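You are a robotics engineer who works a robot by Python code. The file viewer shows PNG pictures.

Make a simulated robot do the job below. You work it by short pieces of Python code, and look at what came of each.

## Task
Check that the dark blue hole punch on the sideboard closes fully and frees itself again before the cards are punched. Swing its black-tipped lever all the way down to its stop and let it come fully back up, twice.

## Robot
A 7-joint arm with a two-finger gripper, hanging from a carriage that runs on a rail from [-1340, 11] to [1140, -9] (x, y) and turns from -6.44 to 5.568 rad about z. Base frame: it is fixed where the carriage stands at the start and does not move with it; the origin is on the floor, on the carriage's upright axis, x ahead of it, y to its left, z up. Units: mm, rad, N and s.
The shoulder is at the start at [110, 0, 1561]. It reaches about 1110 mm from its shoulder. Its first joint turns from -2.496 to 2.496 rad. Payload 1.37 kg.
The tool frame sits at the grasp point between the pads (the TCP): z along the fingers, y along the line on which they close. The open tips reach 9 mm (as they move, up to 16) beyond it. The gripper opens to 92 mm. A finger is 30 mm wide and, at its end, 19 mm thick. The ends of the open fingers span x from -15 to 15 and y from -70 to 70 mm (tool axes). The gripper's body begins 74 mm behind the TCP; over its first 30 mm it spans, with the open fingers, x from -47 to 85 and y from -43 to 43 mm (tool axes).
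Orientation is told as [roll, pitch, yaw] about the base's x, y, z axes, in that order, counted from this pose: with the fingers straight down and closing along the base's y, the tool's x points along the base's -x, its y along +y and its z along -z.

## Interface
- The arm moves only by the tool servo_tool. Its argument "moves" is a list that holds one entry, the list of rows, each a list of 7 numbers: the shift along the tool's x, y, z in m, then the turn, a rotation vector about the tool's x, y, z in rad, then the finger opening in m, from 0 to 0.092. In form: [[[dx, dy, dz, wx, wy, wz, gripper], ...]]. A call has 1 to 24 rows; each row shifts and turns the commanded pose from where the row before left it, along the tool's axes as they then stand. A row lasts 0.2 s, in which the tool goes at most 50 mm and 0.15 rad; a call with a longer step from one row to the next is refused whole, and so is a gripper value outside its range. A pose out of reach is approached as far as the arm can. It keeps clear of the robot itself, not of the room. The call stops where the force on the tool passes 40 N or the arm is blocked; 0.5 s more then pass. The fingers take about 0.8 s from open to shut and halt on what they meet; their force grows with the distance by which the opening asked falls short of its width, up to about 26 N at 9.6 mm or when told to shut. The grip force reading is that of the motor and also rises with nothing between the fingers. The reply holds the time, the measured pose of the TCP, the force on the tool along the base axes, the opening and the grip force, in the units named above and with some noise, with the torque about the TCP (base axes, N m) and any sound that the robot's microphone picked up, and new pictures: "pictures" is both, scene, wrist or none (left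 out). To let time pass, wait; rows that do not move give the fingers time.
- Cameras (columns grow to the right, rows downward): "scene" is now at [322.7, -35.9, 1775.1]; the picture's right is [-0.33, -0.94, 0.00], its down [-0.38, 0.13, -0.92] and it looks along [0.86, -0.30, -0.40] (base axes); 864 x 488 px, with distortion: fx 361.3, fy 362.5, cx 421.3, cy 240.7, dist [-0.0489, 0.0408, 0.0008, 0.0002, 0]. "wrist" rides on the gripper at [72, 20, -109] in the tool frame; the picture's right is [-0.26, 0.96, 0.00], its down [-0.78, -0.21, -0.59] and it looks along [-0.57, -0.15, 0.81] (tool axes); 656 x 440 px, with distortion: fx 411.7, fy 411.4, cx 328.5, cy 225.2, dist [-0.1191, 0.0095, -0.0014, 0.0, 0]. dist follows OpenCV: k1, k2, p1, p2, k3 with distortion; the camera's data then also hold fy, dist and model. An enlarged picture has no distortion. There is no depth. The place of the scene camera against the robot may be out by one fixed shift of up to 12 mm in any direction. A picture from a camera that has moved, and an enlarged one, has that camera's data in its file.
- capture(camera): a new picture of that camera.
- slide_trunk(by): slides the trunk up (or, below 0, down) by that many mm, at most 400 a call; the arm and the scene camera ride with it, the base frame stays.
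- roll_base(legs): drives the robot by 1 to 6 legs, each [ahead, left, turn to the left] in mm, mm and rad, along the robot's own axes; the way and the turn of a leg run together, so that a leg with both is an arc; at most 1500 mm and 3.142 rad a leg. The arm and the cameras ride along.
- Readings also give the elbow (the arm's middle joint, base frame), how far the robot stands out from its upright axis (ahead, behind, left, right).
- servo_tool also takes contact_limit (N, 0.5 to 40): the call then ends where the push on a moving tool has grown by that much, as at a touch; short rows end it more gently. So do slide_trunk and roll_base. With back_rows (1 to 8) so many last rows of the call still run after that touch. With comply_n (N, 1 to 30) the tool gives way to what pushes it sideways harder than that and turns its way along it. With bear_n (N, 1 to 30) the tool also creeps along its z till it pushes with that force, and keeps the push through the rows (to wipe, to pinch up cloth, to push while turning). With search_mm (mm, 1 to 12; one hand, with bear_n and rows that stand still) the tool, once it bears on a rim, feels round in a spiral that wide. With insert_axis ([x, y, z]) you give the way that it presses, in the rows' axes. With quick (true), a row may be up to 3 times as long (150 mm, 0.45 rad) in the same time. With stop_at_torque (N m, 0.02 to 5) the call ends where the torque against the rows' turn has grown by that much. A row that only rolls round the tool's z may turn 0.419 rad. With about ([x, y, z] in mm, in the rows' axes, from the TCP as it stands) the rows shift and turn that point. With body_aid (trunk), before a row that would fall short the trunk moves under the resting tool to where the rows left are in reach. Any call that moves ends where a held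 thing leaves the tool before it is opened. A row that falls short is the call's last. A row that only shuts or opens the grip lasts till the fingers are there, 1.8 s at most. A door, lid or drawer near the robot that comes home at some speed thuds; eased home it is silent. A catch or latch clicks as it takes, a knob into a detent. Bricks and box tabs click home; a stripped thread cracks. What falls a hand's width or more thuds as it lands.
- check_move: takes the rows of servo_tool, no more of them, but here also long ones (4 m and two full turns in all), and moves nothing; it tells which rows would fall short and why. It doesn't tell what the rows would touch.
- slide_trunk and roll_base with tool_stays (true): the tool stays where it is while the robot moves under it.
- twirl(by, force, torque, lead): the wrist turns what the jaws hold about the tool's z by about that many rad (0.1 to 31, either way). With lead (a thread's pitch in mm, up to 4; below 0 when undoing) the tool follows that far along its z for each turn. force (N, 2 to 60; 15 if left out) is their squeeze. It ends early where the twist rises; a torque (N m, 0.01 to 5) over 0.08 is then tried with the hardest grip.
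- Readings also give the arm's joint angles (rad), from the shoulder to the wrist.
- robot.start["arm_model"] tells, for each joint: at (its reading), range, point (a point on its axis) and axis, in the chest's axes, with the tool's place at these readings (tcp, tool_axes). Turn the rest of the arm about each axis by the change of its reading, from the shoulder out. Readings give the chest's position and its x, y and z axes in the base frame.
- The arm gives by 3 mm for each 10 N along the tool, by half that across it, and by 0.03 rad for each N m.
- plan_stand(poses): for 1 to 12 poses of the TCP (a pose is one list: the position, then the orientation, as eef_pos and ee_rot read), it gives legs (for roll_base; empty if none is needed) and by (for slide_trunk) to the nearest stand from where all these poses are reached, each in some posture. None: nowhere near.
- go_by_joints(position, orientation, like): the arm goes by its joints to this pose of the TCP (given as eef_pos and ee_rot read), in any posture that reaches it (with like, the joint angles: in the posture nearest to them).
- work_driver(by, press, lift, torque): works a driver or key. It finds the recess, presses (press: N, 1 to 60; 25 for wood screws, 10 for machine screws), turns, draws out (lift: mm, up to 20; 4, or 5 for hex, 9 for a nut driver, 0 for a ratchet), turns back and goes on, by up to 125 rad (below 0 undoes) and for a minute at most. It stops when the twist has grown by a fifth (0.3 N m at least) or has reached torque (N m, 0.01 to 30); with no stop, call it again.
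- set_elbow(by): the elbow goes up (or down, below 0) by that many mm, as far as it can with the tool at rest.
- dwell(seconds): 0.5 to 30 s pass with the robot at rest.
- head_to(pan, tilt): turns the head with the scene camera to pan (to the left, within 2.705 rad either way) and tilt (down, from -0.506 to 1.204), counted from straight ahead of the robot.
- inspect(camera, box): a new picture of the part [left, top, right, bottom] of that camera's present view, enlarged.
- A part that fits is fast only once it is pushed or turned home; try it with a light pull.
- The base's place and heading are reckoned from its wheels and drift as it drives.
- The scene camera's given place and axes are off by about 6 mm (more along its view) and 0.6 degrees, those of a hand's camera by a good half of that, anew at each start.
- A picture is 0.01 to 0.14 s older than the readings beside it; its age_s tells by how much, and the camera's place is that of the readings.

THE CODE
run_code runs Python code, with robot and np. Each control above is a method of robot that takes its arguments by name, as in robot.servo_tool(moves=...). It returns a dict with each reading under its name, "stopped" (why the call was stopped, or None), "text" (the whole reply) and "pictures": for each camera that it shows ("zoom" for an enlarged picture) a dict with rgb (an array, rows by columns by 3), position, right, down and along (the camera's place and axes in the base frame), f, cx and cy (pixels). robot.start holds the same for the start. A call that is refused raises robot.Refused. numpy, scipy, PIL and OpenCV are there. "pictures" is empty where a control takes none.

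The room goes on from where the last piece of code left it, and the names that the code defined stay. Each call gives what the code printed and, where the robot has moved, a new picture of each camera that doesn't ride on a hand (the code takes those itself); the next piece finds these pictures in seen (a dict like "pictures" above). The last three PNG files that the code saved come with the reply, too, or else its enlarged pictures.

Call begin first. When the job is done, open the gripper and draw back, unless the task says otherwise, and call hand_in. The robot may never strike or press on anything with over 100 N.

Request:
begin()

```text
The code runs in /workdir/runs/start0.
time_s: 0.0
eef_pos: [457.0, -483.3, 1048.4]
ee_rot: [-0.002, 0.001, 0.0]
ft_force: [0.4, -0.8, 0.0]
wrist_torque: [0.04, 0.0, 0.0]
gripper_width: 92.0
grip_force: 0.1
joint angles: [1.649, 0.251, -0.609, 0.264, -0.888, -0.686, -1.093]
elbow: [355.1, -284.4, 1268.9]
trunk travel left (down, up): [-392.0, 189.0]
robot x, y, heading: [3.1, 3.4, -0.001]
stands out: [520.0, 140.0, 100.0, 554.0]
chest position: [-0.6, -0.4, 1476.5]
chest axes: [[1.0, 0.0, 0.0], [0.0, 1.0, 0.0], [0.0, 0.0, 1.0]]
head pan, tilt: [-0.337, 0.414]
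at 0 s; pictures: scene
```

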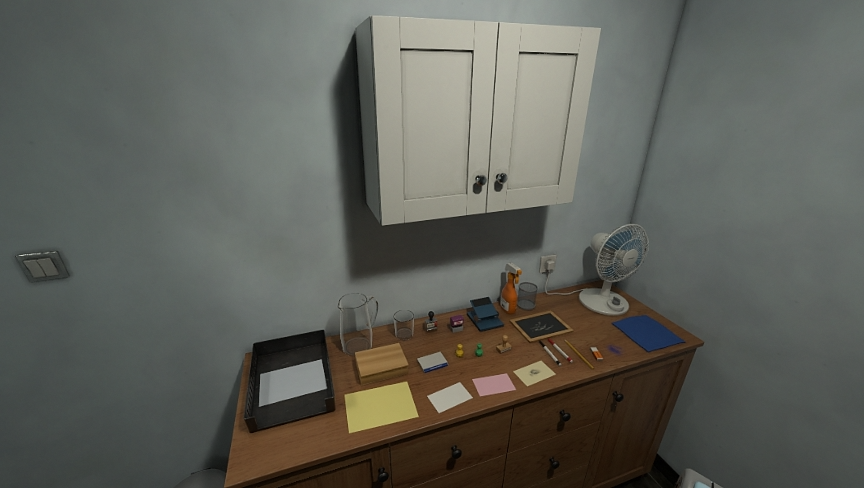

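```python
print({k:v for k,v in robot.start.items() if k not in('pictures',)})
s=robot.start['pictures']['scene']
print({k:v for k,v in s.items() if k!='rgb'})
r=robot.inspect(camera='scene',box=[440,270,540,350])
print(r['text'])
r=robot.inspect(camera='scene',box=[380,230,640,400])
```

```text
{'stopped': None, 'text': 'time_s: 0.0\neef_pos: [457.0, -483.3, 1048.4]\nee_rot: [-0.002, 0.001, 0.0]\nft_force: [0.4, -0.8, 0.0]\nwrist_torque: [0.04, 0.0, 0.0]\ngripper_width: 92.0\ngrip_force: 0.1\njoint angles: [1.649, 0.251, -0.609, 0.264, -0.888, -0.686, -1.093]\nelbow: [355.1, -284.4, 1268.9]\ntrunk travel left (down, up): [-392.0, 189.0]\nrobot x, y, heading: [3.1, 3.4, -0.001]\nstands out: [520.0, 140.0, 100.0, 554.0]\nchest position: [-0.6, -0.4, 1476.5]\nchest axes: [[1.0, 0.0, 0.0], [0.0, 1.0, 0.0], [0.0, 0.0, 1.0]]\nhead pan, tilt: [-0.337, 0.414]', 'time_s': 0.0, 'eef_pos': [457.0, -483.3, 1048.4], 'ee_rot': [-0.002, 0.001, 0.0], 'ft_force': [0.4, -0.8, 0.0], 'wrist_torque': [0.04, 0.0, 0.0], 'gripper_width': 92.0, 'grip_force': 0.1, 'joint angles': [1.649, 0.251, -0.609, 0.264, -0.888, -0.686, -1.093], 'elbow': [355.1, -284.4, 1268.9], 'trunk travel left (down, up)': [-392.0, 189.0], 'robot x, y, heading': [3.1, 3.4, -0.001], 'stands out': [520.0, 140.0, 100.0, 554.0], 'chest position': [-0.6, -0.4, 1476.5], 'chest axes': [[1.0, 0.0, 0.0], [0.0, 1.0, 0.0], [0.0, 0.0, 1.0]], 'head pan, tilt': [-0.337, 0.414], 'arm_model': {'at': [1.64846, 0.25115, -0.60999, 0.26285, -0.88767, -0.68661, -1.09188], 'range': [[-2.46091, 2.46091], [-0.41888, 0.64577], [-0.62832, 0.62832], [-0.29671, 0.64577], [-2.86234, 2.86234], [-0.68068, 0.68068], [-3.00197, 3.00197]], 'point': [[110.0, 0.0, 85.0], [106.1, -49.6, -125.8], [138.5, -137.3, -216.3], [354.1, -284.3, -208.1], [381.8, -337.7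, -176.0], [457.2, -483.2, -213.6], [457.2, -483.1, -273.6]], 'axis': [[0.0, 0.0, -1.0], [-2.9909, 0.2329, 0.0], [0.1133, 1.4543, -1.3683], [-1.5704, -2.4554, -2.7396], [0.4063, -0.7838, 0.4696], [-2.6633, -1.3809, -0.0007], [0.0001, 0.0004, -1.0]], 'slides': [False, False, False, False, False, False, False], 'tcp': [457.2, -483.1, -426.6], 'tool_axes': [[-1.0, 0.0005, -0.0001], [0.0005, 1.0, 0.0004], [0.0001, 0.0004, -1.0]]}}
{'position': array([ 322.7,  -35.9, 1775.1]), 'right': array([-0.3299, -0.944 ,  0.    ]), 'down': array([-0.3802,  0.1328, -0.9153]), 'along': array([ 0.8641, -0.302 , -0.4027]), 'f': 361.3, 'cx': 421.3, 'cy': 240.7, 'fy': 362.5, 'dist': array([-0.0489,  0.0408,  0.0008,  0.0002,  0.    ]), 'model': 'radial', 'age_s': 0.031}
6.04 times; it has an f, cx and cy of its own
at 0 s; pictures: 002_zoom.png, 003_zoom.png
```

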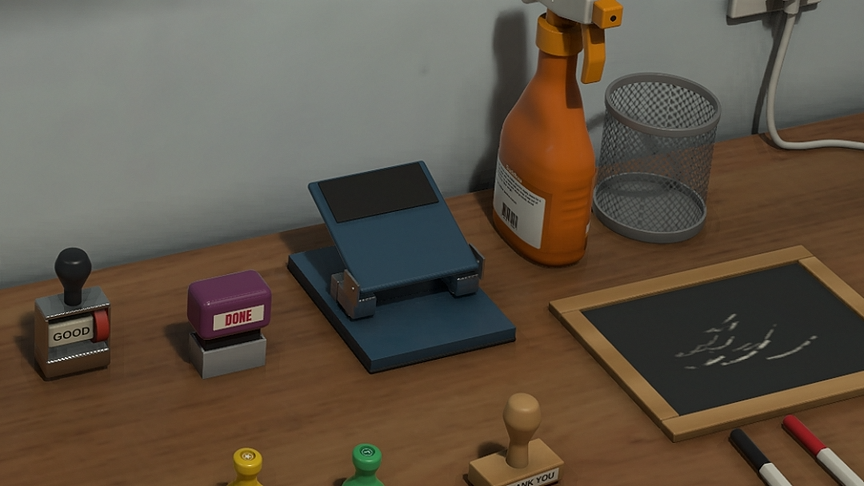

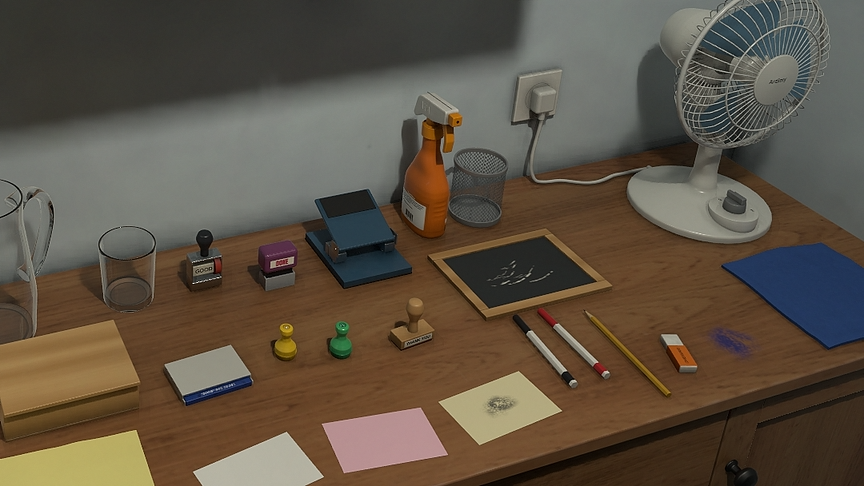

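```python
import cv2
from PIL import Image
from scipy.spatial.transform import Rotation as Rot
np.set_printoptions(precision=3,suppress=True)
def save(p,name):
    Image.fromarray(p['rgb'] if isinstance(p,dict) else p).save(name)
def ray(p,u,v):
    fy=p.get('fy',p['f'])
    if 'dist' in p and p['dist'] is not None and np.any(p['dist']):
        K=np.array([[p['f'],0,p['cx']],[0,fy,p['cy']],[0,0,1.]])
        x,y=cv2.undistortPointsIter(np.array([[[u,v]]],float),K,np.array(p['dist'],float),None,None,(3,100,1e-9))[0,0]
    else:
        x,y=(u-p['cx'])/p['f'],(v-p['cy'])/fy
    d=np.array(p['along'])+x*np.array(p['right'])+y*np.array(p['down'])
    return np.array(p['position'],float),d/np.linalg.norm(d)
def proj(p,X):
    X=np.atleast_2d(X)-np.array(p['position'])
    c=np.stack([X@p['right'],X@p['down'],X@p['along']],1)
    fy=p.get('fy',p['f'])
    K=np.array([[p['f'],0,p['cx']],[0,fy,p['cy']],[0,0,1.]])
    d=np.array(p['dist'],float) if 'dist' in p and p['dist'] is not None else np.zeros(5)
    return cv2.projectPoints(c,np.zeros(3),np.zeros(3),K,d)[0][:,0]
def tri(obs):
    A=np.zeros((3,3));b=np.zeros(3);R=[]
    for p,u,v in obs:
        o,d=ray(p,u,v);M=np.eye(3)-np.outer(d,d);A+=M;b+=M@o;R.append((o,M))
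    X=np.linalg.solve(A,b)
    return X,[round(float(np.linalg.norm(M@(X-o))),1) for o,M in R]
def onz(p,u,v,z):
    o,d=ray(p,u,v);return o+d*(z-o[2])/d[2]
S0=robot.start['pictures']['scene']
Z0=robot.inspect(camera='scene',box=[440,270,540,350])['pictures']['zoom']
print({k:v for k,v in Z0.items() if k!='rgb'})
w=robot.capture(camera='wrist')['pictures']['wrist'];save(w,'w.png')
r=robot.head_to(pan=-0.5,tilt=1.0);save(r['pictures']['scene'],'a.png');S1=r['pictures']['scene']
r=robot.head_to(pan=0.3,tilt=0.7);save(r['pictures']['scene'],'b.png');S2=r['pictures']['scene']
print(r['text'])
```

```text
{'position': array([ 322.7,  -35.9, 1775.1]), 'right': array([-0.33 , -0.944,  0.   ]), 'down': array([-0.38 ,  0.133, -0.915]), 'along': array([ 0.864, -0.302, -0.403]), 'f': 2183.6, 'cx': 13.8, 'cy': -176.7, 'age_s': 0.031}
time_s: 2.9
eef_pos: [457.0, -483.3, 1048.4]
ee_rot: [-0.002, 0.001, 0.0]
ft_force: [-0.2, -0.6, 0.1]
wrist_torque: [0.0, -0.01, 0.0]
gripper_width: 91.8
grip_force: 0.1
joint angles: [1.649, 0.251, -0.609, 0.264, -0.888, -0.686, -1.093]
elbow: [355.1, -284.4, 1268.9]
trunk travel left (down, up): [-392.0, 189.0]
robot x, y, heading: [3.1, 3.4, -0.001]
stands out: [520.0, 140.0, 116.0, 554.0]
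chest position: [-0.6, -0.4, 1476.5]
chest axes: [[1.0, 0.0, 0.0], [0.0, 1.0, 0.0], [0.0, 0.0, 1.0]]
head pan, tilt: [0.3, 0.698]
at 3 s; pictures: scene, w.png, a.png, b.png
```

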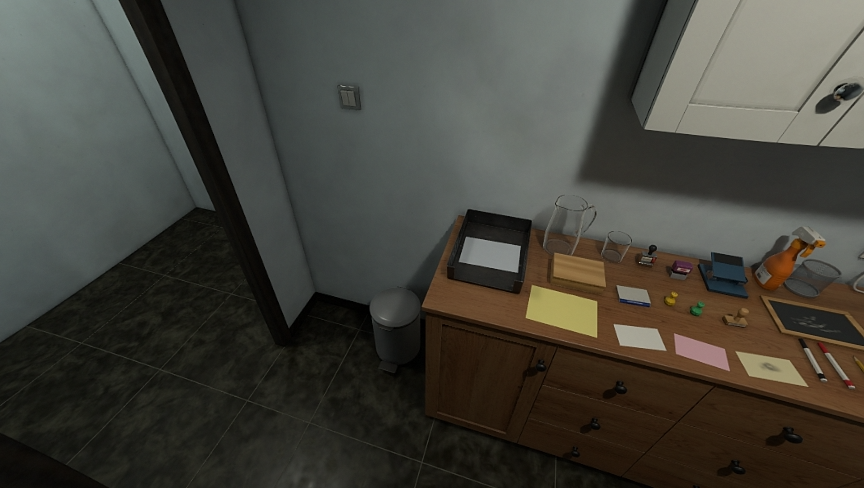

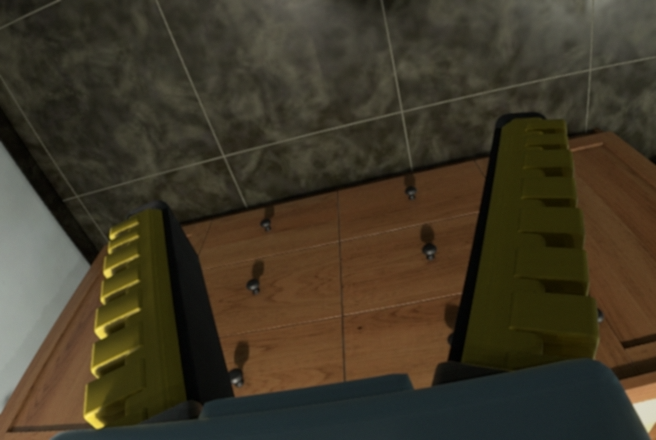

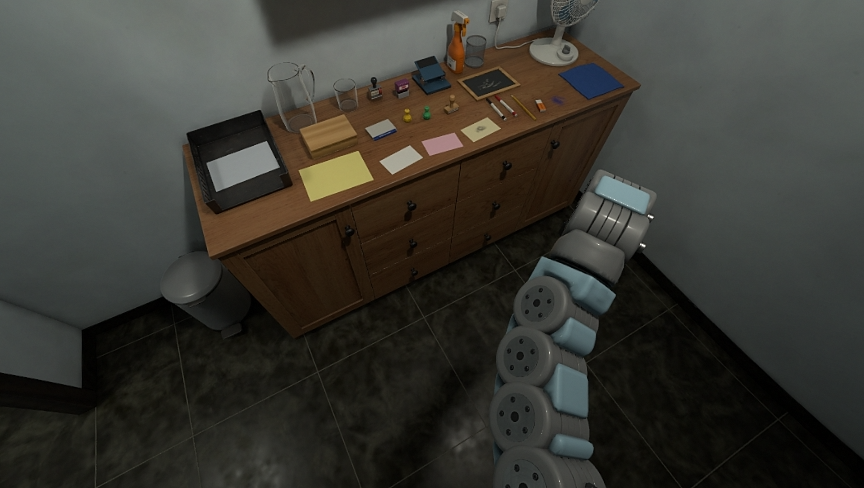

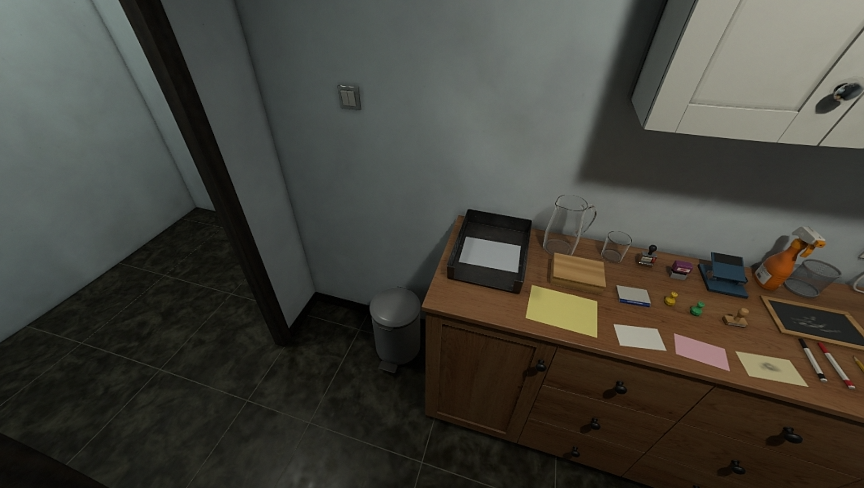

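```python
print(S1['position'],S2['position'])
print('foot',onz(S2,427,415,0),onz(S1,297,336,0))
for z in (750,800,850,900):
    print(z,onz(S2,422,308,z),onz(S1,209,256,z),onz(S0,703,343,z),'back',onz(S2,459,216,z),'punch',onz(S0,485,322,z))
print(tri([(S2,422,308),(S1,209,256)]))
print('cab',tri([(S0,383,225),(S2,645,129)]))
print('wall foot',onz(S2,316,303,0),onz(S1,84,340,0))
```

```text
[ 289.7  -38.  1718.5] [ 314.2   29.1 1745.4]
foot [1068.853  233.593    0.   ] [1068.263  226.786    0.   ]
750 [1097.482  268.461  750.   ] [1106.965  276.093  750.   ] [ 1086.74  -1595.158   750.   ] back [1669.363  263.543  750.   ] punch [1535.813 -775.496  750.   ]
800 [1058.137  256.437  800.   ] [1064.773  259.878  800.   ] [ 1049.473 -1519.104   800.   ] back [1601.292  251.766  800.   ] punch [1476.642 -739.422  800.   ]
850 [1018.792  244.414  850.   ] [1022.581  243.662  850.   ] [ 1012.207 -1443.05    850.   ] back [1533.221  239.99   850.   ] punch [1417.472 -703.348  850.   ]
900 [979.446 232.391 900.   ] [980.388 227.447 900.   ] [  974.94  -1366.996   900.   ] back [1465.149  228.214  900.   ] punch [1358.301 -667.273  900.   ]
(array([1016.606,  242.602,  854.978]), [1.6, 1.6])
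cab (array([1395.387, -278.408, 1351.05 ]), [1.3, 1.3])
wall foot [1528.083 1094.224    0.   ] [1544.872 1140.5      0.   ]
at 3 s; pictures: none, as the robot has not moved
```

```python
for pitch in (0,-0.3,-0.5):
    try:
        r=robot.plan_stand(poses=[[1450,-720,960,0,pitch,0],[1470,-720,890,0,pitch,0],[1400,-720,1050,0,pitch,0]])
        print(pitch,r['text'])
    except Exception as e: print(e)
r=robot.head_to(pan=-0.7,tilt=0.7)
r=robot.roll_base(legs=[[400,0,0]])
print(r['text']);S3=r['pictures']['scene']
```

```text
0 legs: [[1129.6, -8.9, 0.0], [0.0, 0.0, -0.262]]
by: -300.0
-0.3 legs: [[1129.6, -8.9, 0.0], [0.0, 0.0, -0.262]]
by: -300.0
-0.5 legs: [[1129.6, -8.9, 0.0], [0.0, 0.0, -0.262]]
by: -300.0
time_s: 7.2
eef_pos: [864.1, -483.4, 1048.3]
ee_rot: [0.0, -0.001, 0.009]
ft_force: [0.1, -0.2, 0.4]
wrist_torque: [-0.02, -0.02, -0.01]
gripper_width: 91.8
grip_force: 0.0
joint angles: [1.649, 0.251, -0.609, 0.264, -0.888, -0.686, -1.093]
elbow: [759.4, -285.2, 1270.9]
trunk travel left (down, up): [-392.0, 189.0]
robot x, y, heading: [401.8, -4.9, 0.008]
stands out: [520.0, 140.0, 100.0, 554.0]
chest position: [403.8, -3.4, 1475.2]
chest axes: [[1.0, 0.0068, 0.0], [-0.0068, 1.0, 0.0], [0.0, 0.0, 1.0]]
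head pan, tilt: [-0.702, 0.698]
at 7 s; pictures: scene
```

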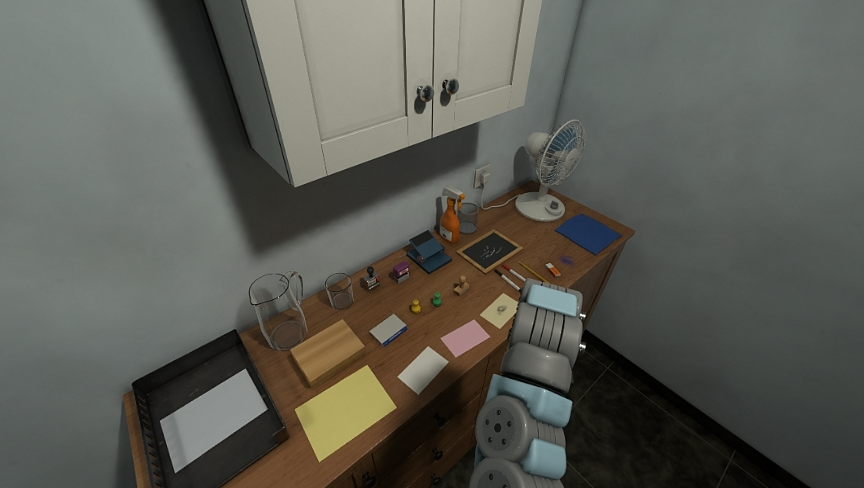

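```python
Z3=robot.inspect(camera='scene',box=[390,220,470,280])['pictures']['zoom']
save(Z3,'z3.png');save(Z0,'z0.png')
print({k:v for k,v in Z3.items() if k!='rgb'})
print('cab BL',tri([(S0,383,225),(S2,645,129),(S3,295,187)]))
print('cab BR',tri([(S0,573,203),(S3,524,105)]))
print('sb R',tri([(S0,703,343),(S3,634,231)]))
```

```text
{'position': array([ 699.6,  -65. , 1745.4]), 'right': array([-0.64 , -0.768,  0.   ]), 'down': array([-0.494,  0.411, -0.766]), 'along': array([ 0.589, -0.49 , -0.643]), 'f': 2936.6, 'cx': 361.1, 'cy': 167.7, 'age_s': 0.041}
cab BL (array([1308.608, -256.789, 1383.602]), [2.7, 3.6, 1.3])
cab BR (array([1313.165, -963.012, 1378.36 ]), [0.6, 0.6])
sb R (array([ 1020.963, -1461.3  ,   838.949]), [0.8, 0.8])
at 7 s; pictures: z3.png, z0.png
```

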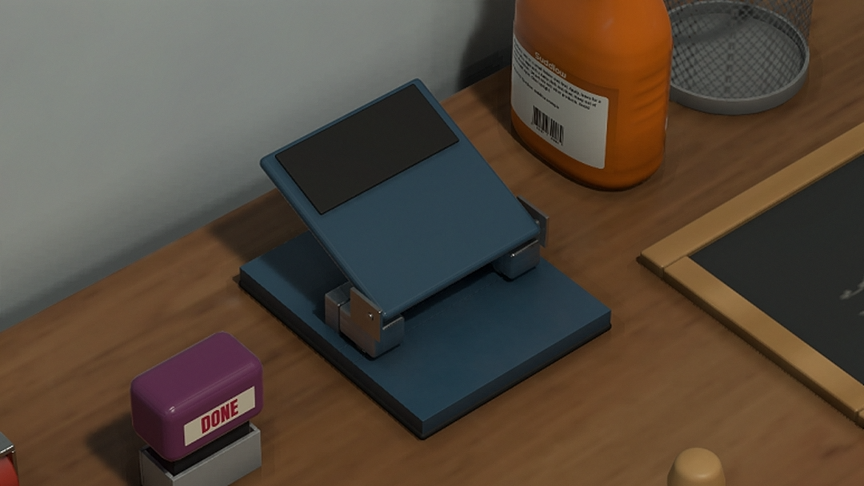

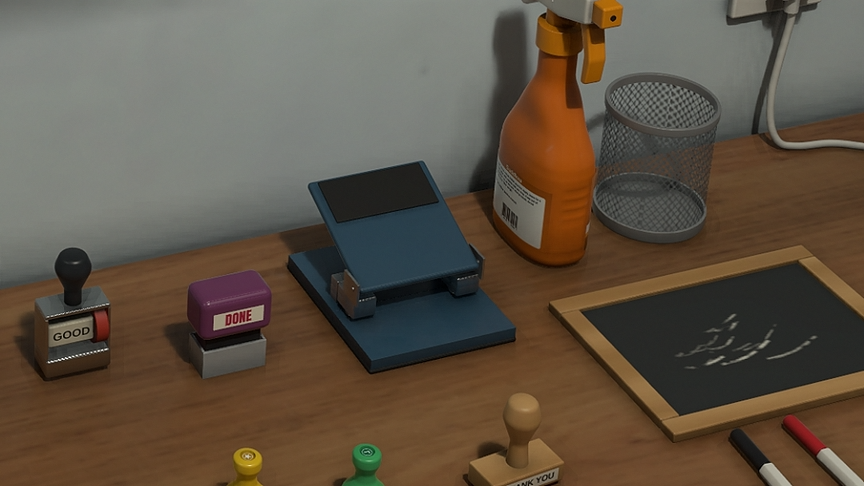

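```python
pts={'padBL':((318,182),(275,156)),'padBR':((419,163),(414,83)),'padFL':((336,223),(321,214)),'padFR':((439,202),(459,141)),
'baseFL':((371,361),(422,421)),'baseFR':((515,328),(611,311)),'baseBL':((288,255),(240,265)),'pin':((353,288),(371,316)),'baseFLbot':((371,373),(422,438)),
'slate':((549,303),(639,254))}
P={}
for k,(a,b) in pts.items():
    X,e=tri([(Z0,*a),(Z3,*b)]);P[k]=X;print(k,X,e)
```

```text
padBL [1475.266 -663.105  931.102] [0.9, 0.9]
padBR [1478.533 -744.973  927.664] [0.5, 0.5]
padFL [1445.084 -663.386  916.934] [0.0, 0.0]
padFR [1445.817 -743.592  915.537] [0.6, 0.6]
baseFL [1361.468 -649.966  864.387] [0.3, 0.3]
baseFR [1358.347 -757.009  866.71 ] [0.4, 0.4]
baseBL [1487.045 -650.113  866.013] [0.1, 0.1]
pin [1399.607 -653.92   895.707] [0.6, 0.6]
baseFLbot [1361.464 -650.423  854.252] [0.6, 0.6]
slate [1384.156 -800.033  858.616] [0.9, 0.9]
at 7 s; pictures: none, as the robot has not moved
```

```python
from scipy.optimize import least_squares
AM=robot.start['arm_model']
q0=np.array(AM['at']);rng=np.array(AM['range']);PT=np.array(AM['point']);AX=np.array(AM['axis'])
R0=np.array([[-1,0,0],[0,1,0],[0,0,-1.]])
def Rtool(rpy): return Rot.from_euler('xyz',rpy).as_matrix()@R0
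def fk(q):
    R=np.eye(3);t=np.zeros(3);ps=[]
    for i in range(7):
        ps.append(R@PT[i]+t)
        Ri=Rot.from_rotvec(AX[i]*(q[i]-q0[i])).as_matrix()
        t=t+R@(PT[i]-Ri@PT[i]);R=R@Ri
    return R@np.array(AM['tcp'])+t,R@np.array(AM['tool_axes']).T,np.array(ps)
def ik(pos,rpy,bx,hd,cz,seed=q0):
    Rb=Rot.from_euler('z',hd).as_matrix();c=np.array([bx,-bx*0.008,cz])
    pl=Rb.T@(np.array(pos)-c);Rl=Rb.T@Rtool(rpy)
    mid=rng.mean(1);hw=(rng[:,1]-rng[:,0])/2
    def f(q):
        p,R,_=fk(q)
        return np.r_[p-pl,300*Rot.from_matrix(R@Rl.T).as_rotvec(),1.0*((q-mid)/hw)**3]
    s=least_squares(f,np.clip(seed,rng[:,0]+1e-3,rng[:,1]-1e-3),bounds=(rng[:,0],rng[:,1]))
    return s.x,np.linalg.norm(s.fun[:6]),(fk(s.x)[2]@Rb.T+c)
for bx in (750,850,950):
  for dz in (0,-100,-200,-300):
    for hd in (0,-0.5):
        q,e,ps=ik([1468,-704,895],[0,-0.3,0],bx,hd,1476+dz)
        print(bx,dz,hd,round(e,1),q.round(2),ps[2].round(),ps[3].round(),ps[5].round())
```

```text
750 0 0 232.8 [ 1.13  0.32 -0.11  0.19  0.1  -0.41 -0.95] [ 960. -125. 1278.] [1112. -329. 1221.] [1250. -490. 1147.]
750 0 -0.5 205.9 [ 0.58  0.31 -0.11  0.19  0.09 -0.42 -0.91] [ 952. -173. 1277.] [1114. -368. 1219.] [1259. -522. 1143.]
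750 -100 0 208.0 [ 1.13  0.36 -0.11  0.19  0.12 -0.45 -0.92] [ 963. -132. 1191.] [1119. -341. 1165.] [1261. -507. 1117.]
750 -100 -0.5 180.6 [ 0.58  0.36 -0.11  0.19  0.11 -0.46 -0.88] [ 956. -180. 1190.] [1121. -380. 1164.] [1272. -539. 1115.]
750 -200 0 194.2 [ 1.13  0.4  -0.1   0.19  0.14 -0.49 -0.89] [ 967. -138. 1105.] [1121. -348. 1113.] [1268. -517. 1092.]
750 -200 -0.5 166.8 [ 0.58  0.4  -0.1   0.19  0.14 -0.5  -0.84] [ 959. -186. 1105.] [1125. -388. 1113.] [1279. -549. 1093.]
750 -300 0 191.5 [ 1.13  0.44 -0.1   0.19  0.17 -0.53 -0.85] [ 969. -143. 1021.] [1121. -351. 1061.] [1269. -519. 1069.]
750 -300 -0.5 164.5 [ 0.58  0.45 -0.1   0.19  0.17 -0.54 -0.81] [ 962. -190. 1021.] [1124. -390. 1064.] [1280. -551. 1073.]
850 0 0 182.6 [ 1.23  0.31 -0.11  0.19  0.11 -0.43 -1.05] [1047. -134. 1276.] [1178. -352. 1217.] [1300. -524. 1140.]
850 0 -0.5 152.8 [ 0.68  0.31 -0.11  0.19  0.11 -0.44 -1.01] [1039. -182. 1275.] [1181. -393. 1213.] [1310. -558. 1135.]
850 -100 0 157.4 [ 1.23  0.36 -0.1   0.19  0.14 -0.48 -1.02] [1050. -143. 1190.] [1184. -366. 1164.] [1311. -543. 1115.]
850 -100 -0.5 127.1 [ 0.68  0.35 -0.1   0.19  0.13 -0.49 -0.97] [1043. -191. 1190.] [1187. -407. 1162.] [1323. -578. 1112.]
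850 -200 0 143.9 [ 1.22  0.4  -0.1   0.19  0.17 -0.52 -0.98] [1053. -149. 1106.] [1186. -374. 1114.] [1317. -555. 1095.]
850 -200 -0.5 113.6 [ 0.67  0.4  -0.1   0.19  0.17 -0.54 -0.93] [1046. -197. 1106.] [1190. -415. 1115.] [1329. -590. 1096.]
850 -300 0 142.2 [ 1.22  0.45 -0.1   0.19  0.2  -0.57 -0.94] [1055. -154. 1022.] [1184. -376. 1067.] [1317. -557. 1078.]
850 -300 -0.5 112.2 [ 0.67  0.45 -0.1   0.19  0.2  -0.58 -0.89] [1049. -202. 1023.] [1188. -418. 1069.] [1329. -591. 1082.]
950 0 0 140.4 [ 1.34  0.31 -0.1   0.19  0.13 -0.46 -1.17] [1132. -143. 1275.] [1237. -374. 1212.] [1340. -556. 1133.]
950 0 -0.5 107.6 [ 0.8   0.3  -0.1   0.19  0.13 -0.47 -1.13] [1124. -192. 1274.] [1239. -416. 1208.] [1350. -593. 1126.]
950 -100 0 115.0 [ 1.34  0.35 -0.1   0.19  0.16 -0.51 -1.13] [1134. -152. 1190.] [1241. -389. 1162.] [1349. -579. 1112.]
950 -100 -0.5 81.6 [ 0.79  0.35 -0.1   0.19  0.16 -0.52 -1.09] [1127. -201. 1189.] [1245. -433. 1160.] [1361. -617. 1109.]
950 -200 0 101.7 [ 1.34  0.4  -0.1   0.19  0.19 -0.56 -1.08] [1137. -160. 1106.] [1243. -398. 1116.] [1354. -592. 1098.]
950 -200 -0.5 68.2 [ 0.79  0.4  -0.1   0.19  0.19 -0.57 -1.04] [1130. -209. 1106.] [1247. -442. 1116.] [1367. -630. 1098.]
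950 -300 0 100.7 [ 1.33  0.45 -0.09  0.19  0.24 -0.6  -1.04] [1138. -165. 1024.] [1240. -400. 1071.] [1354. -593. 1085.]
950 -300 -0.5 67.6 [ 0.79  0.45 -0.09  0.19  0.24 -0.62 -1.  ] [1132. -214. 1025.] [1245. -444. 1074.] [1367. -631. 1089.]
at 7 s; pictures: none, as the robot has not moved
```

```python
print('jug base',onz(S3,288,336,853),'glass',onz(S3,342,298,853),'bottle',onz(S3,450,235,853),'DONE',onz(S3,402,279,853),'wood stamp',onz(S3,461,292,853))
print('jug top',tri([(S0,352,301),(S3,270,288)]),'bottle top',tri([(S0,514,267),(S3,451,190)]))
print('knobs',tri([(S0,481,180),(S3,426,93)]),tri([(S0,502,178),(S3,452,87)]))
print('back edge',onz(S3,124,395,853),onz(S3,533,181,853))
r=robot.head_to(pan=-1.7,tilt=0.5);save(r['pictures']['scene'],'a.png')
r=robot.head_to(pan=-2.6,tilt=0.5);save(r['pictures']['scene'],'b.png')
r=robot.head_to(pan=1.8,tilt=0.4);save(r['pictures']['scene'],'c.png')
r=robot.head_to(pan=0,tilt=0.7)
```

```text
jug base [1433.574 -165.477  853.   ] glass [1459.727 -363.469  853.   ] bottle [1471.03 -853.7   853.  ] DONE [1402.816 -564.89   853.   ] wood stamp [1231.702 -678.142  853.   ]
jug top (array([1421.054, -163.635, 1069.419]), [2.8, 2.8]) bottle top (array([1496.629, -870.949, 1040.906]), [1.6, 1.6])
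knobs (array([1285.045, -565.455, 1500.321]), [0.5, 0.5]) (array([1279.506, -635.2  , 1501.343]), [1.5, 1.5])
back edge [1533.897  234.522  853.   ] [ 1514.777 -1443.45    853.   ]
at 17 s; pictures: scene, a.png, b.png, c.png
```

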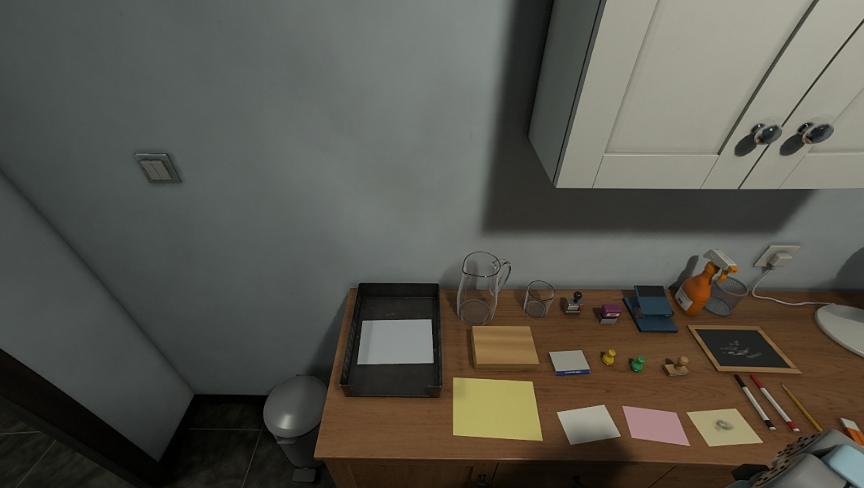

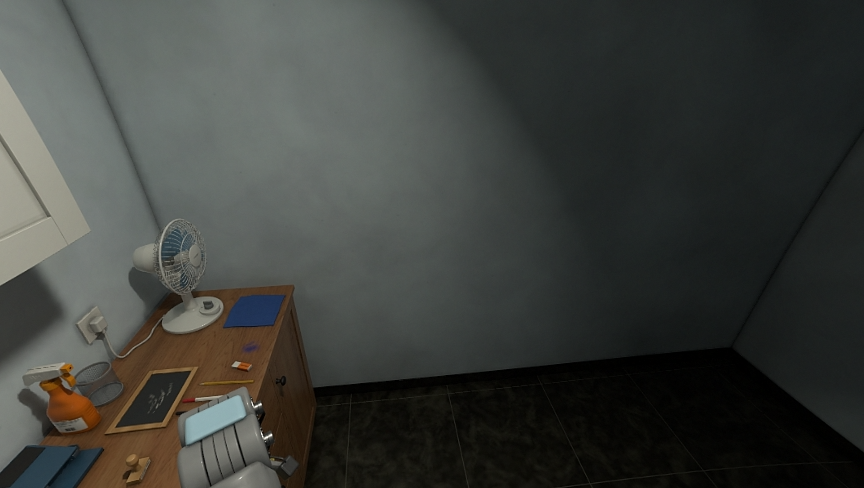

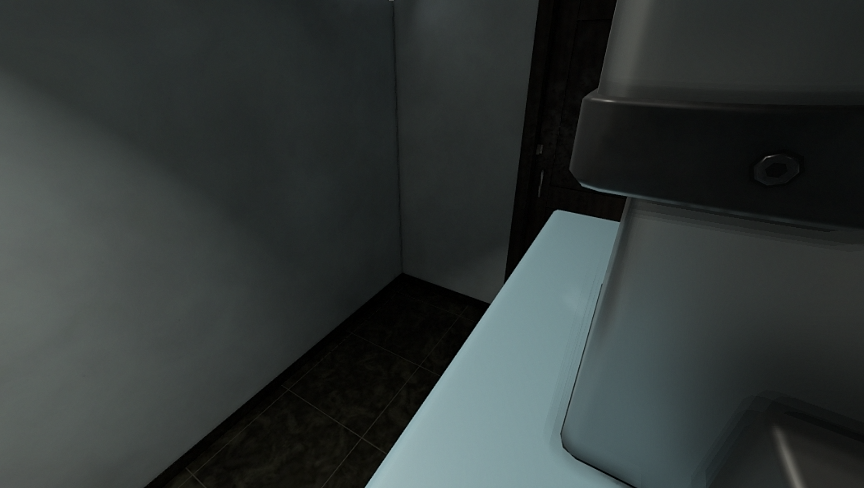

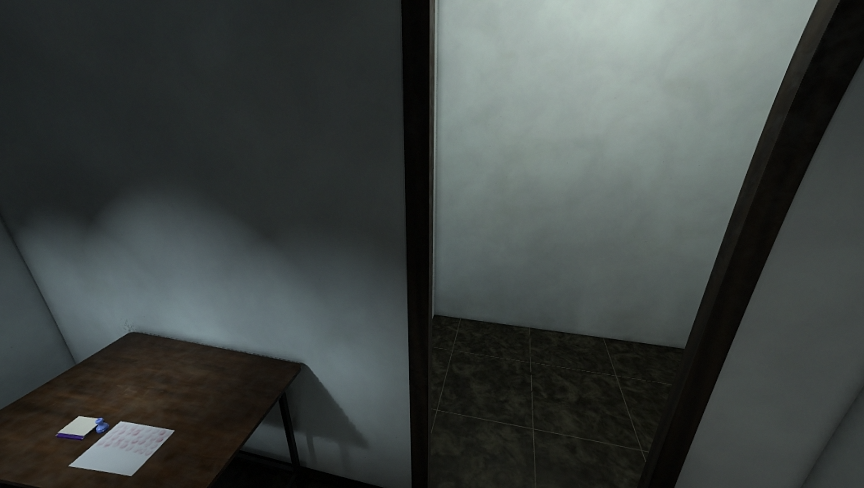

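```python
r=robot.roll_base(legs=[[0,0,-1.578]])
print(r['text'])
last=r
def cur():
    global last
    last=robot.dwell(seconds=0.5);return last
def rows_to(p0,Rm0,p1,Rm1,g,step=40,rot=0.12,n=None):
    p0=np.array(p0,float);p1=np.array(p1,float)
    rv=Rot.from_matrix(Rm0.T@Rm1).as_rotvec()
    if n is None: n=int(max(1,np.ceil(np.linalg.norm(p1-p0)/step),np.ceil(np.linalg.norm(rv)/rot)))
    rows=[];R=Rm0.copy()
    for i in range(n):
        d=R.T@(p1-p0)/n/1000
        rows.append([*map(float,d),*map(float,rv/n),g])
        R=R@Rot.from_rotvec(rv/n).as_matrix()
    return rows
for rpy in ([0,-0.4,0],[-0.3,-0.4,0],[-0.3,-0.3,-0.3]):
  for x in (738,760):
    print(rpy,x,robot.plan_stand(poses=[[x,-698,960,*rpy],[x,-698,895,*rpy]])['text'])
```

```text
time_s: 20.8
eef_pos: [-92.8, -445.0, 1047.8]
ee_rot: [0.003, -0.002, -1.6]
ft_force: [0.4, 0.2, 0.3]
wrist_torque: [-0.02, -0.06, 0.0]
gripper_width: 91.8
grip_force: 0.0
joint angles: [1.649, 0.251, -0.609, 0.264, -0.887, -0.688, -1.093]
elbow: [108.0, -350.0, 1269.5]
trunk travel left (down, up): [-392.0, 189.0]
robot x, y, heading: [403.1, -2.8, -1.602]
stands out: [520.0, 140.0, 100.0, 554.0]
chest position: [403.8, -3.4, 1475.2]
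chest axes: [[-0.0295, -0.9996, 0.0], [0.9996, -0.0295, 0.0], [0.0, 0.0, 1.0]]
head pan, tilt: [-0.002, 0.7]
[0, -0.4, 0] 738 legs: []
by: -200.0
[0, -0.4, 0] 760 legs: []
by: -200.0
[-0.3, -0.4, 0] 738 legs: []
by: -100.0
[-0.3, -0.4, 0] 760 legs: []
by: -100.0
[-0.3, -0.3, -0.3] 738 legs: []
by: -100.0
[-0.3, -0.3, -0.3] 760 legs: []
by: -100.0
at 21 s; pictures: scene
```

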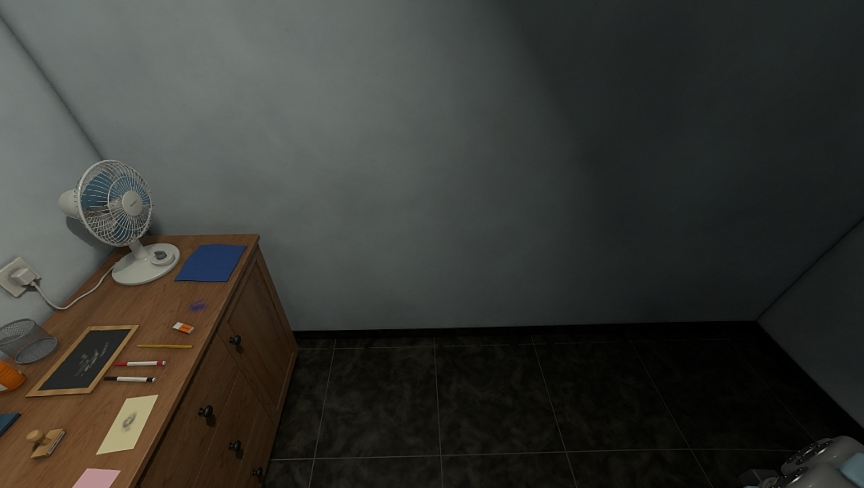

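```python
def pose(r=None):
    r=r or last
    return np.array(r['eef_pos'],float),Rtool(r['ee_rot'])
def brief(r):
    print('t',r['time_s'],'pos',r['eef_pos'],'rot',r['ee_rot'],'F',r['ft_force'],'T',r['wrist_torque'],'w',r['gripper_width'],'q',r['joint angles'],'elb',r['elbow'],'stop',r['stopped'])
p,R=pose(cur())
rows=rows_to(p,R,[650,-690,1080],Rtool([0,-0.4,0]),0.092,step=40)
print(len(rows))
print(robot.check_move(moves=[rows])['text'])
```

```text
20
would fall short: row 1, 2, 3, 4, 5, 6, 7 (row 1: joint 3, 6 at its end (1 is at the shoulder); short by 26.0 mm and 0.052 rad; another posture of the arm reaches the last pose; with body_aid the robot looks for a place from which the rows are in reach)
at 21 s; pictures: scene
```

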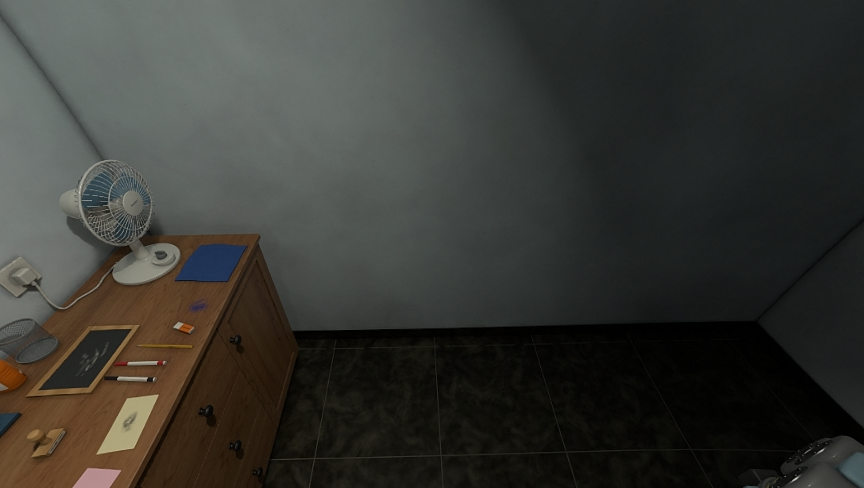

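```python
q,e,ps=ik([720,-690,1150],[0,-0.4,0],403,-1.6,1475,seed=np.array([-0.4,0.4,0,0.2,0,-0.5,-1]))
print(q,e,ps.round())
r=robot.go_by_joints(position=[720,-690,1150],orientation=[0,-0.4,0],like=[float(x) for x in q]);last=r
print(r['text'])
r=robot.head_to(pan=0.6,tilt=0.8)
```

```text
[ 0.041  0.503 -0.237  0.04   0.338 -0.506 -1.161] 0.002175555733713948 [[ 400. -113. 1560.]
 [ 396. -163. 1349.]
 [ 427. -289. 1341.]
 [ 521. -517. 1428.]
 [ 547. -579. 1435.]
 [ 637. -690. 1346.]
 [ 660. -690. 1291.]]
time_s: 25.8
eef_pos: [720.4, -689.8, 1149.0]
ee_rot: [-0.001, -0.399, 0.0]
ft_force: [0.6, -0.5, 0.2]
wrist_torque: [-0.01, 0.0, -0.03]
gripper_width: 91.8
grip_force: 0.0
joint angles: [0.351, 0.333, -0.576, 0.243, -0.223, -0.672, -1.056]
elbow: [530.4, -494.6, 1314.2]
trunk travel left (down, up): [-392.0, 189.0]
robot x, y, heading: [403.1, -2.8, -1.602]
stands out: [749.0, 140.0, 356.0, 120.0]
chest position: [403.8, -3.5, 1475.7]
chest axes: [[-0.0288, -0.9996, 0.0001], [0.9996, -0.0288, 0.0], [0.0, 0.0001, 1.0]]
head pan, tilt: [-0.002, 0.7]
at 27 s; pictures: scene
```

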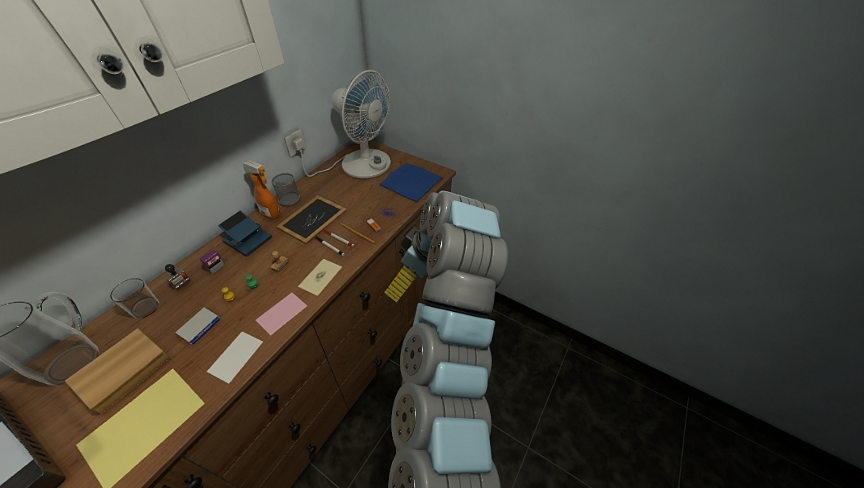

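```python
r=robot.servo_tool(moves=[[[0,0,0,0,0,0,0.0]]*2],pictures='wrist');last=r;brief(r)
save(r['pictures']['wrist'],'w.png')
r=robot.slide_trunk(by=-150);last=r;print(r['text'])
p,R=pose(cur())
for tgt in ([740,-698,930],[745,-698,890],[770,-698,880],[770,-720,870]):
    rows=rows_to(p,R,tgt,Rtool([0,-0.4,0]),0.0,step=20)
    print(tgt,robot.check_move(moves=[rows])['text'])
```

```text
t 28.4 pos [720.2, -689.7, 1149.2] rot [-0.001, -0.399, -0.002] F [-0.1, 0.5, 0.8] T [0.02, -0.01, -0.03] w 0.0 q [0.353, 0.333, -0.576, 0.243, -0.222, -0.672, -1.056] elb [530.4, -494.6, 1314.2] stop None
time_s: 30.8
eef_pos: [720.6, -690.2, 1000.8]
ee_rot: [-0.001, -0.399, 0.0]
ft_force: [-0.5, -0.6, 0.1]
wrist_torque: [0.03, -0.01, -0.02]
gripper_width: 0.0
grip_force: 16.8
joint angles: [0.358, 0.335, -0.578, 0.241, -0.218, -0.67, -1.051]
elbow: [528.7, -495.3, 1166.8]
trunk travel left (down, up): [-242.0, 339.0]
robot x, y, heading: [403.1, -2.8, -1.602]
stands out: [747.0, 140.0, 356.0, 121.0]
chest position: [403.1, -2.4, 1325.0]
chest axes: [[-0.0288, -0.9996, -0.0001], [0.9996, -0.0288, 0.0], [0.0, -0.0001, 1.0]]
head pan, tilt: [0.599, 0.801]
[740, -698, 930] every row is in reach
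[745, -698, 890] every row is in reach
[770, -698, 880] every row is in reach
[770, -720, 870] every row is in reach
at 31 s; pictures: scene, w.png
```

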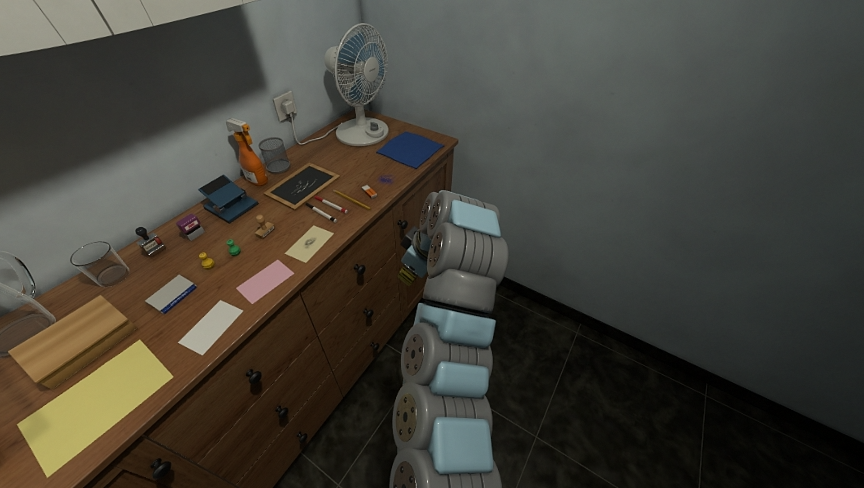

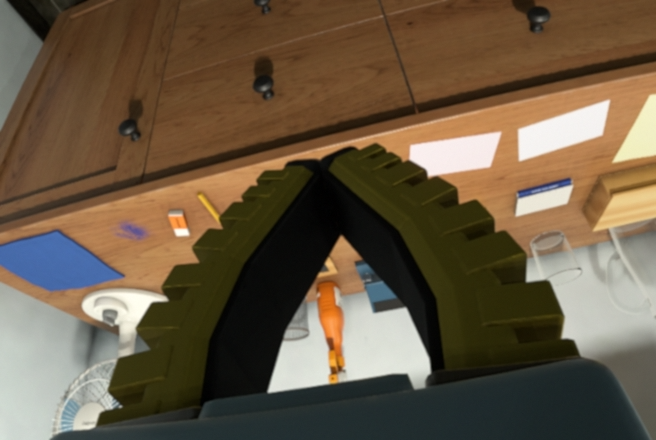

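```python
r=robot.roll_base(legs=[[-11,500,0]]);last=r;print(r['text'])
r=robot.head_to(pan=0.8,tilt=0.9);S4=r['pictures']['scene']
W4=robot.capture(camera='wrist')['pictures']['wrist'];save(W4,'w.png')
uv=proj(S4,[1430,-704,890])[0];print(uv)
Z4=robot.inspect(camera='scene',box=[int(uv[0]-70),int(uv[1]-45),int(uv[0]+70),int(uv[1]+45)])['pictures']['zoom'];save(Z4,'z4.png')
```

```text
time_s: 34.5
eef_pos: [1219.7, -698.0, 1000.8]
ee_rot: [-0.002, -0.4, -0.01]
ft_force: [0.9, 0.2, -0.7]
wrist_torque: [-0.02, -0.02, 0.0]
gripper_width: 0.0
grip_force: 16.9
joint angles: [0.358, 0.335, -0.578, 0.241, -0.218, -0.67, -1.051]
elbow: [1029.0, -498.2, 1167.2]
trunk travel left (down, up): [-243.0, 338.0]
robot x, y, heading: [909.5, -7.1, -1.607]
stands out: [747.0, 140.0, 356.0, 121.0]
chest position: [909.2, -7.6, 1325.7]
chest axes: [[-0.0373, -0.9993, 0.0], [0.9993, -0.0373, 0.0001], [-0.0001, 0.0, 1.0]]
head pan, tilt: [0.599, 0.801]
[400.313 216.018]
at 36 s; pictures: scene, w.png, z4.png
```

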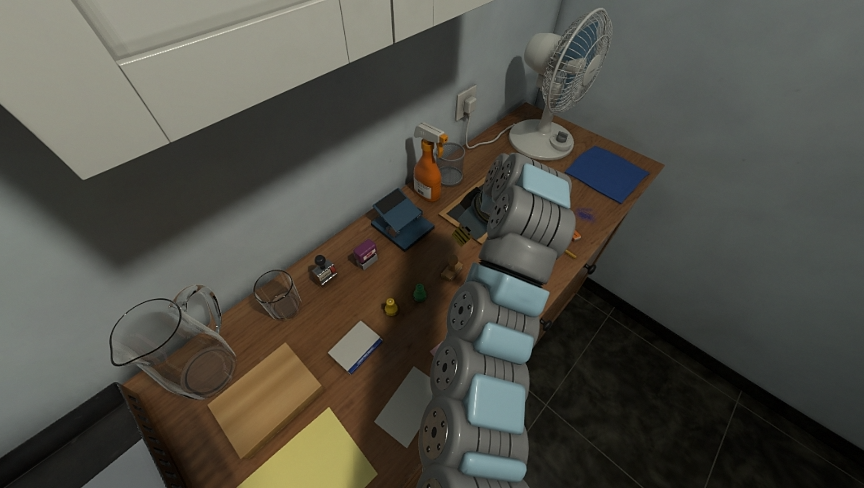

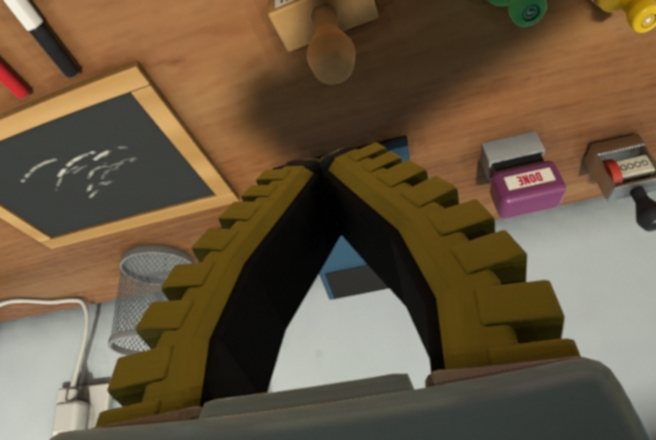

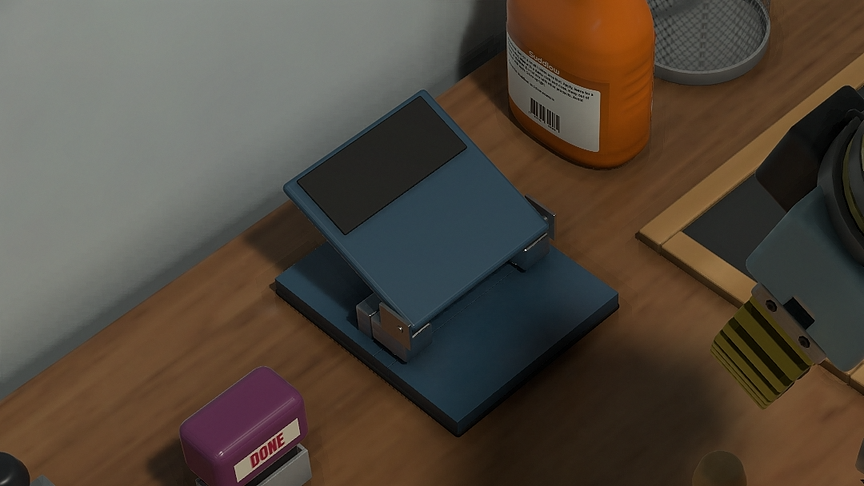

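```python
p,R=pose(cur())
rows=rows_to(p,R,p+[-90,0,0],R,0.092,step=20)
print(robot.check_move(moves=[rows])['text'])
r=robot.servo_tool(moves=[rows]);brief(r)
r=robot.roll_base(legs=[[-6,212,0]]);last=r;print(r['text'])
r=robot.head_to(pan=0.7,tilt=0.95);S5=r['pictures']['scene']
W5=robot.capture(camera='wrist')['pictures']['wrist'];save(W5,'w.png')
uv=proj(S5,[1430,-704,890])[0];print(uv)
Z5=robot.inspect(camera='scene',box=[int(uv[0]-70),int(uv[1]-45),int(uv[0]+70),int(uv[1]+45)])['pictures']['zoom'];save(Z5,'z5.png')
```

```text
would fall short: row 3, 4, 5 (row 3: joint 3, 6 at its end (1 is at the shoulder); short by 9.0 mm and 0.0 rad; another posture of the arm reaches the last pose; with body_aid the robot looks for a place from which the rows are in reach)
t 37.0 pos [1182.5, -696.2, 1000.2] rot [-0.001, -0.399, -0.012] F [-0.5, 0.5, 0.4] T [0.02, 0.0, 0.01] w 91.8 q [0.454, 0.311, -0.627, 0.253, -0.321, -0.689, -1.14] elb [1015.9, -492.1, 1161.8] stop None
time_s: 38.9
eef_pos: [1395.3, -696.6, 1000.1]
ee_rot: [0.0, -0.398, -0.008]
ft_force: [0.0, 0.5, 0.4]
wrist_torque: [0.06, -0.01, -0.01]
gripper_width: 91.8
grip_force: 0.0
joint angles: [0.454, 0.311, -0.627, 0.253, -0.321, -0.689, -1.141]
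elbow: [1225.7, -490.7, 1162.6]
trunk travel left (down, up): [-242.0, 339.0]
robot x, y, heading: [1120.4, -9.5, -1.602]
stands out: [749.0, 140.0, 316.0, 133.0]
chest position: [1120.9, -8.6, 1326.2]
chest axes: [[-0.0326, -0.9995, 0.0001], [0.9995, -0.0326, 0.0001], [-0.0001, 0.0001, 1.0]]
head pan, tilt: [0.799, 0.902]
[441.321 241.997]
at 40 s; pictures: scene, w.png, z5.png
```

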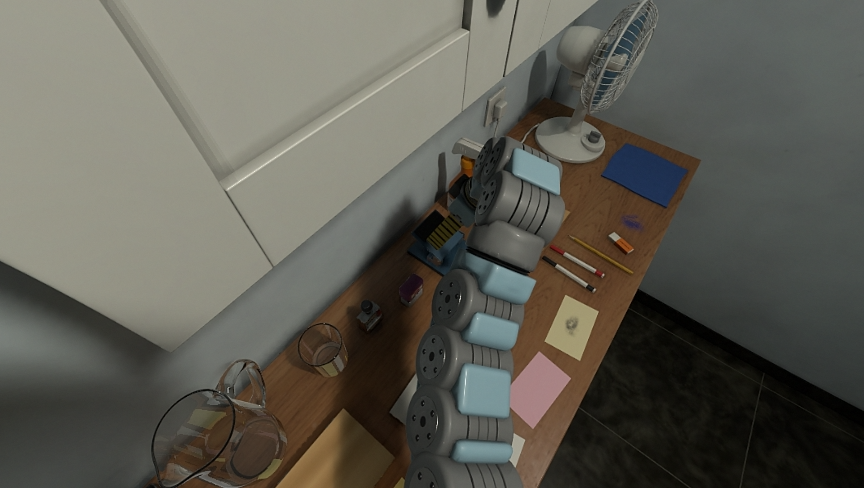

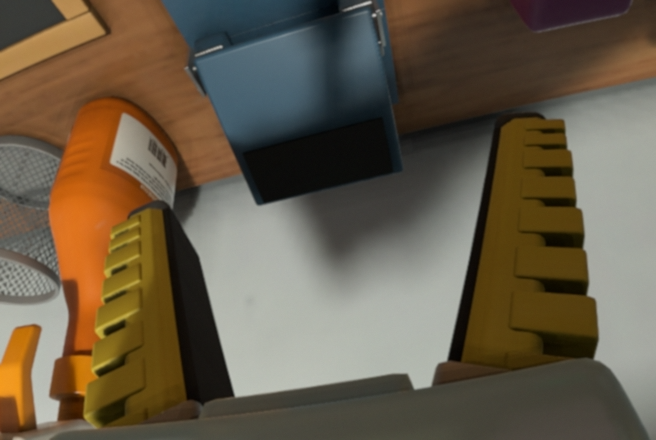

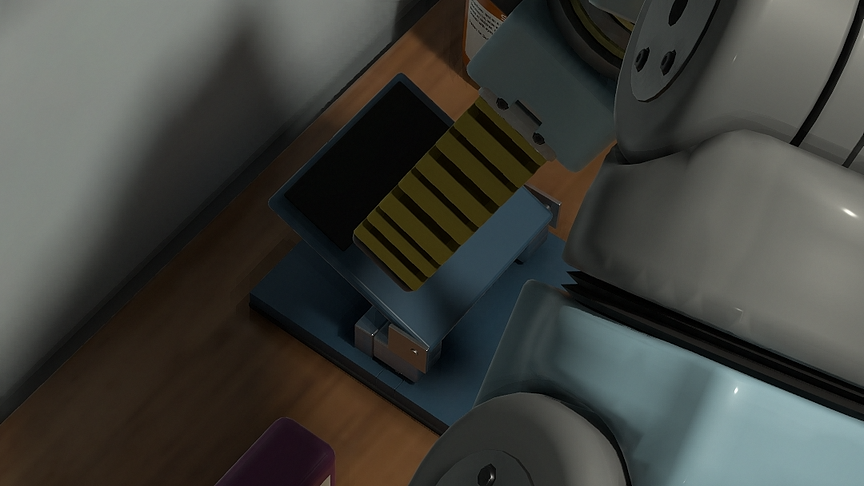

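```python
def goto(tp,Rm,g,step=20,**kw):
    global last
    p,R=pose(cur())
    rows=rows_to(p,R,tp,Rm,g,step=step)
    c=robot.check_move(moves=[rows])['text']
    if 'every row' not in c:
        print('NOT MOVED',c);return None
    last=robot.servo_tool(moves=[rows],**kw);brief(last);return last
Rw=Rtool([0,-0.4,0])
goto([1400,-745,1010],Rw,0.092);cur()
W6=robot.capture(camera='wrist')['pictures']['wrist'];save(W6,'w6.png')
goto([1440,-675,985],Rw,0.092);cur()
W7=robot.capture(camera='wrist')['pictures']['wrist'];save(W7,'w7.png')
for W in (W5,W6,W7): print(proj(W,[P[k] for k in('padBL','padBR','padFL','padFR','pin')]).round())
```

```text
t 42.2 pos [1398.6, -744.3, 1007.6] rot [0.002, -0.398, 0.0] F [0.1, 0.1, 0.3] T [-0.03, -0.03, -0.01] w 91.8 q [0.41, 0.426, -0.496, 0.159, 0.106, -0.614, -1.03] elb [1191.5, -547.9, 1200.1] stop None
t 44.9 pos [1438.9, -674.9, 986.4] rot [-0.01, -0.402, 0.0] F [-0.1, -0.3, 0.4] T [0.02, 0.03, -0.04] w 91.8 q [0.358, 0.283, -0.641, 0.269, -0.436, -0.681, -1.141] elb [1266.0, -466.3, 1150.8] stop None
[[410. 174.]
 [274. 205.]
 [398. 119.]
 [255. 155.]
 [398.  14.]]
[[488. 137.]
 [346. 169.]
 [483.  79.]
 [333. 115.]
 [492. -30.]]
[[356. 150.]
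 [199. 188.]
 [337.  80.]
 [169. 127.]
 [328. -56.]]
at 45 s; pictures: scene, w6.png, w7.png
```

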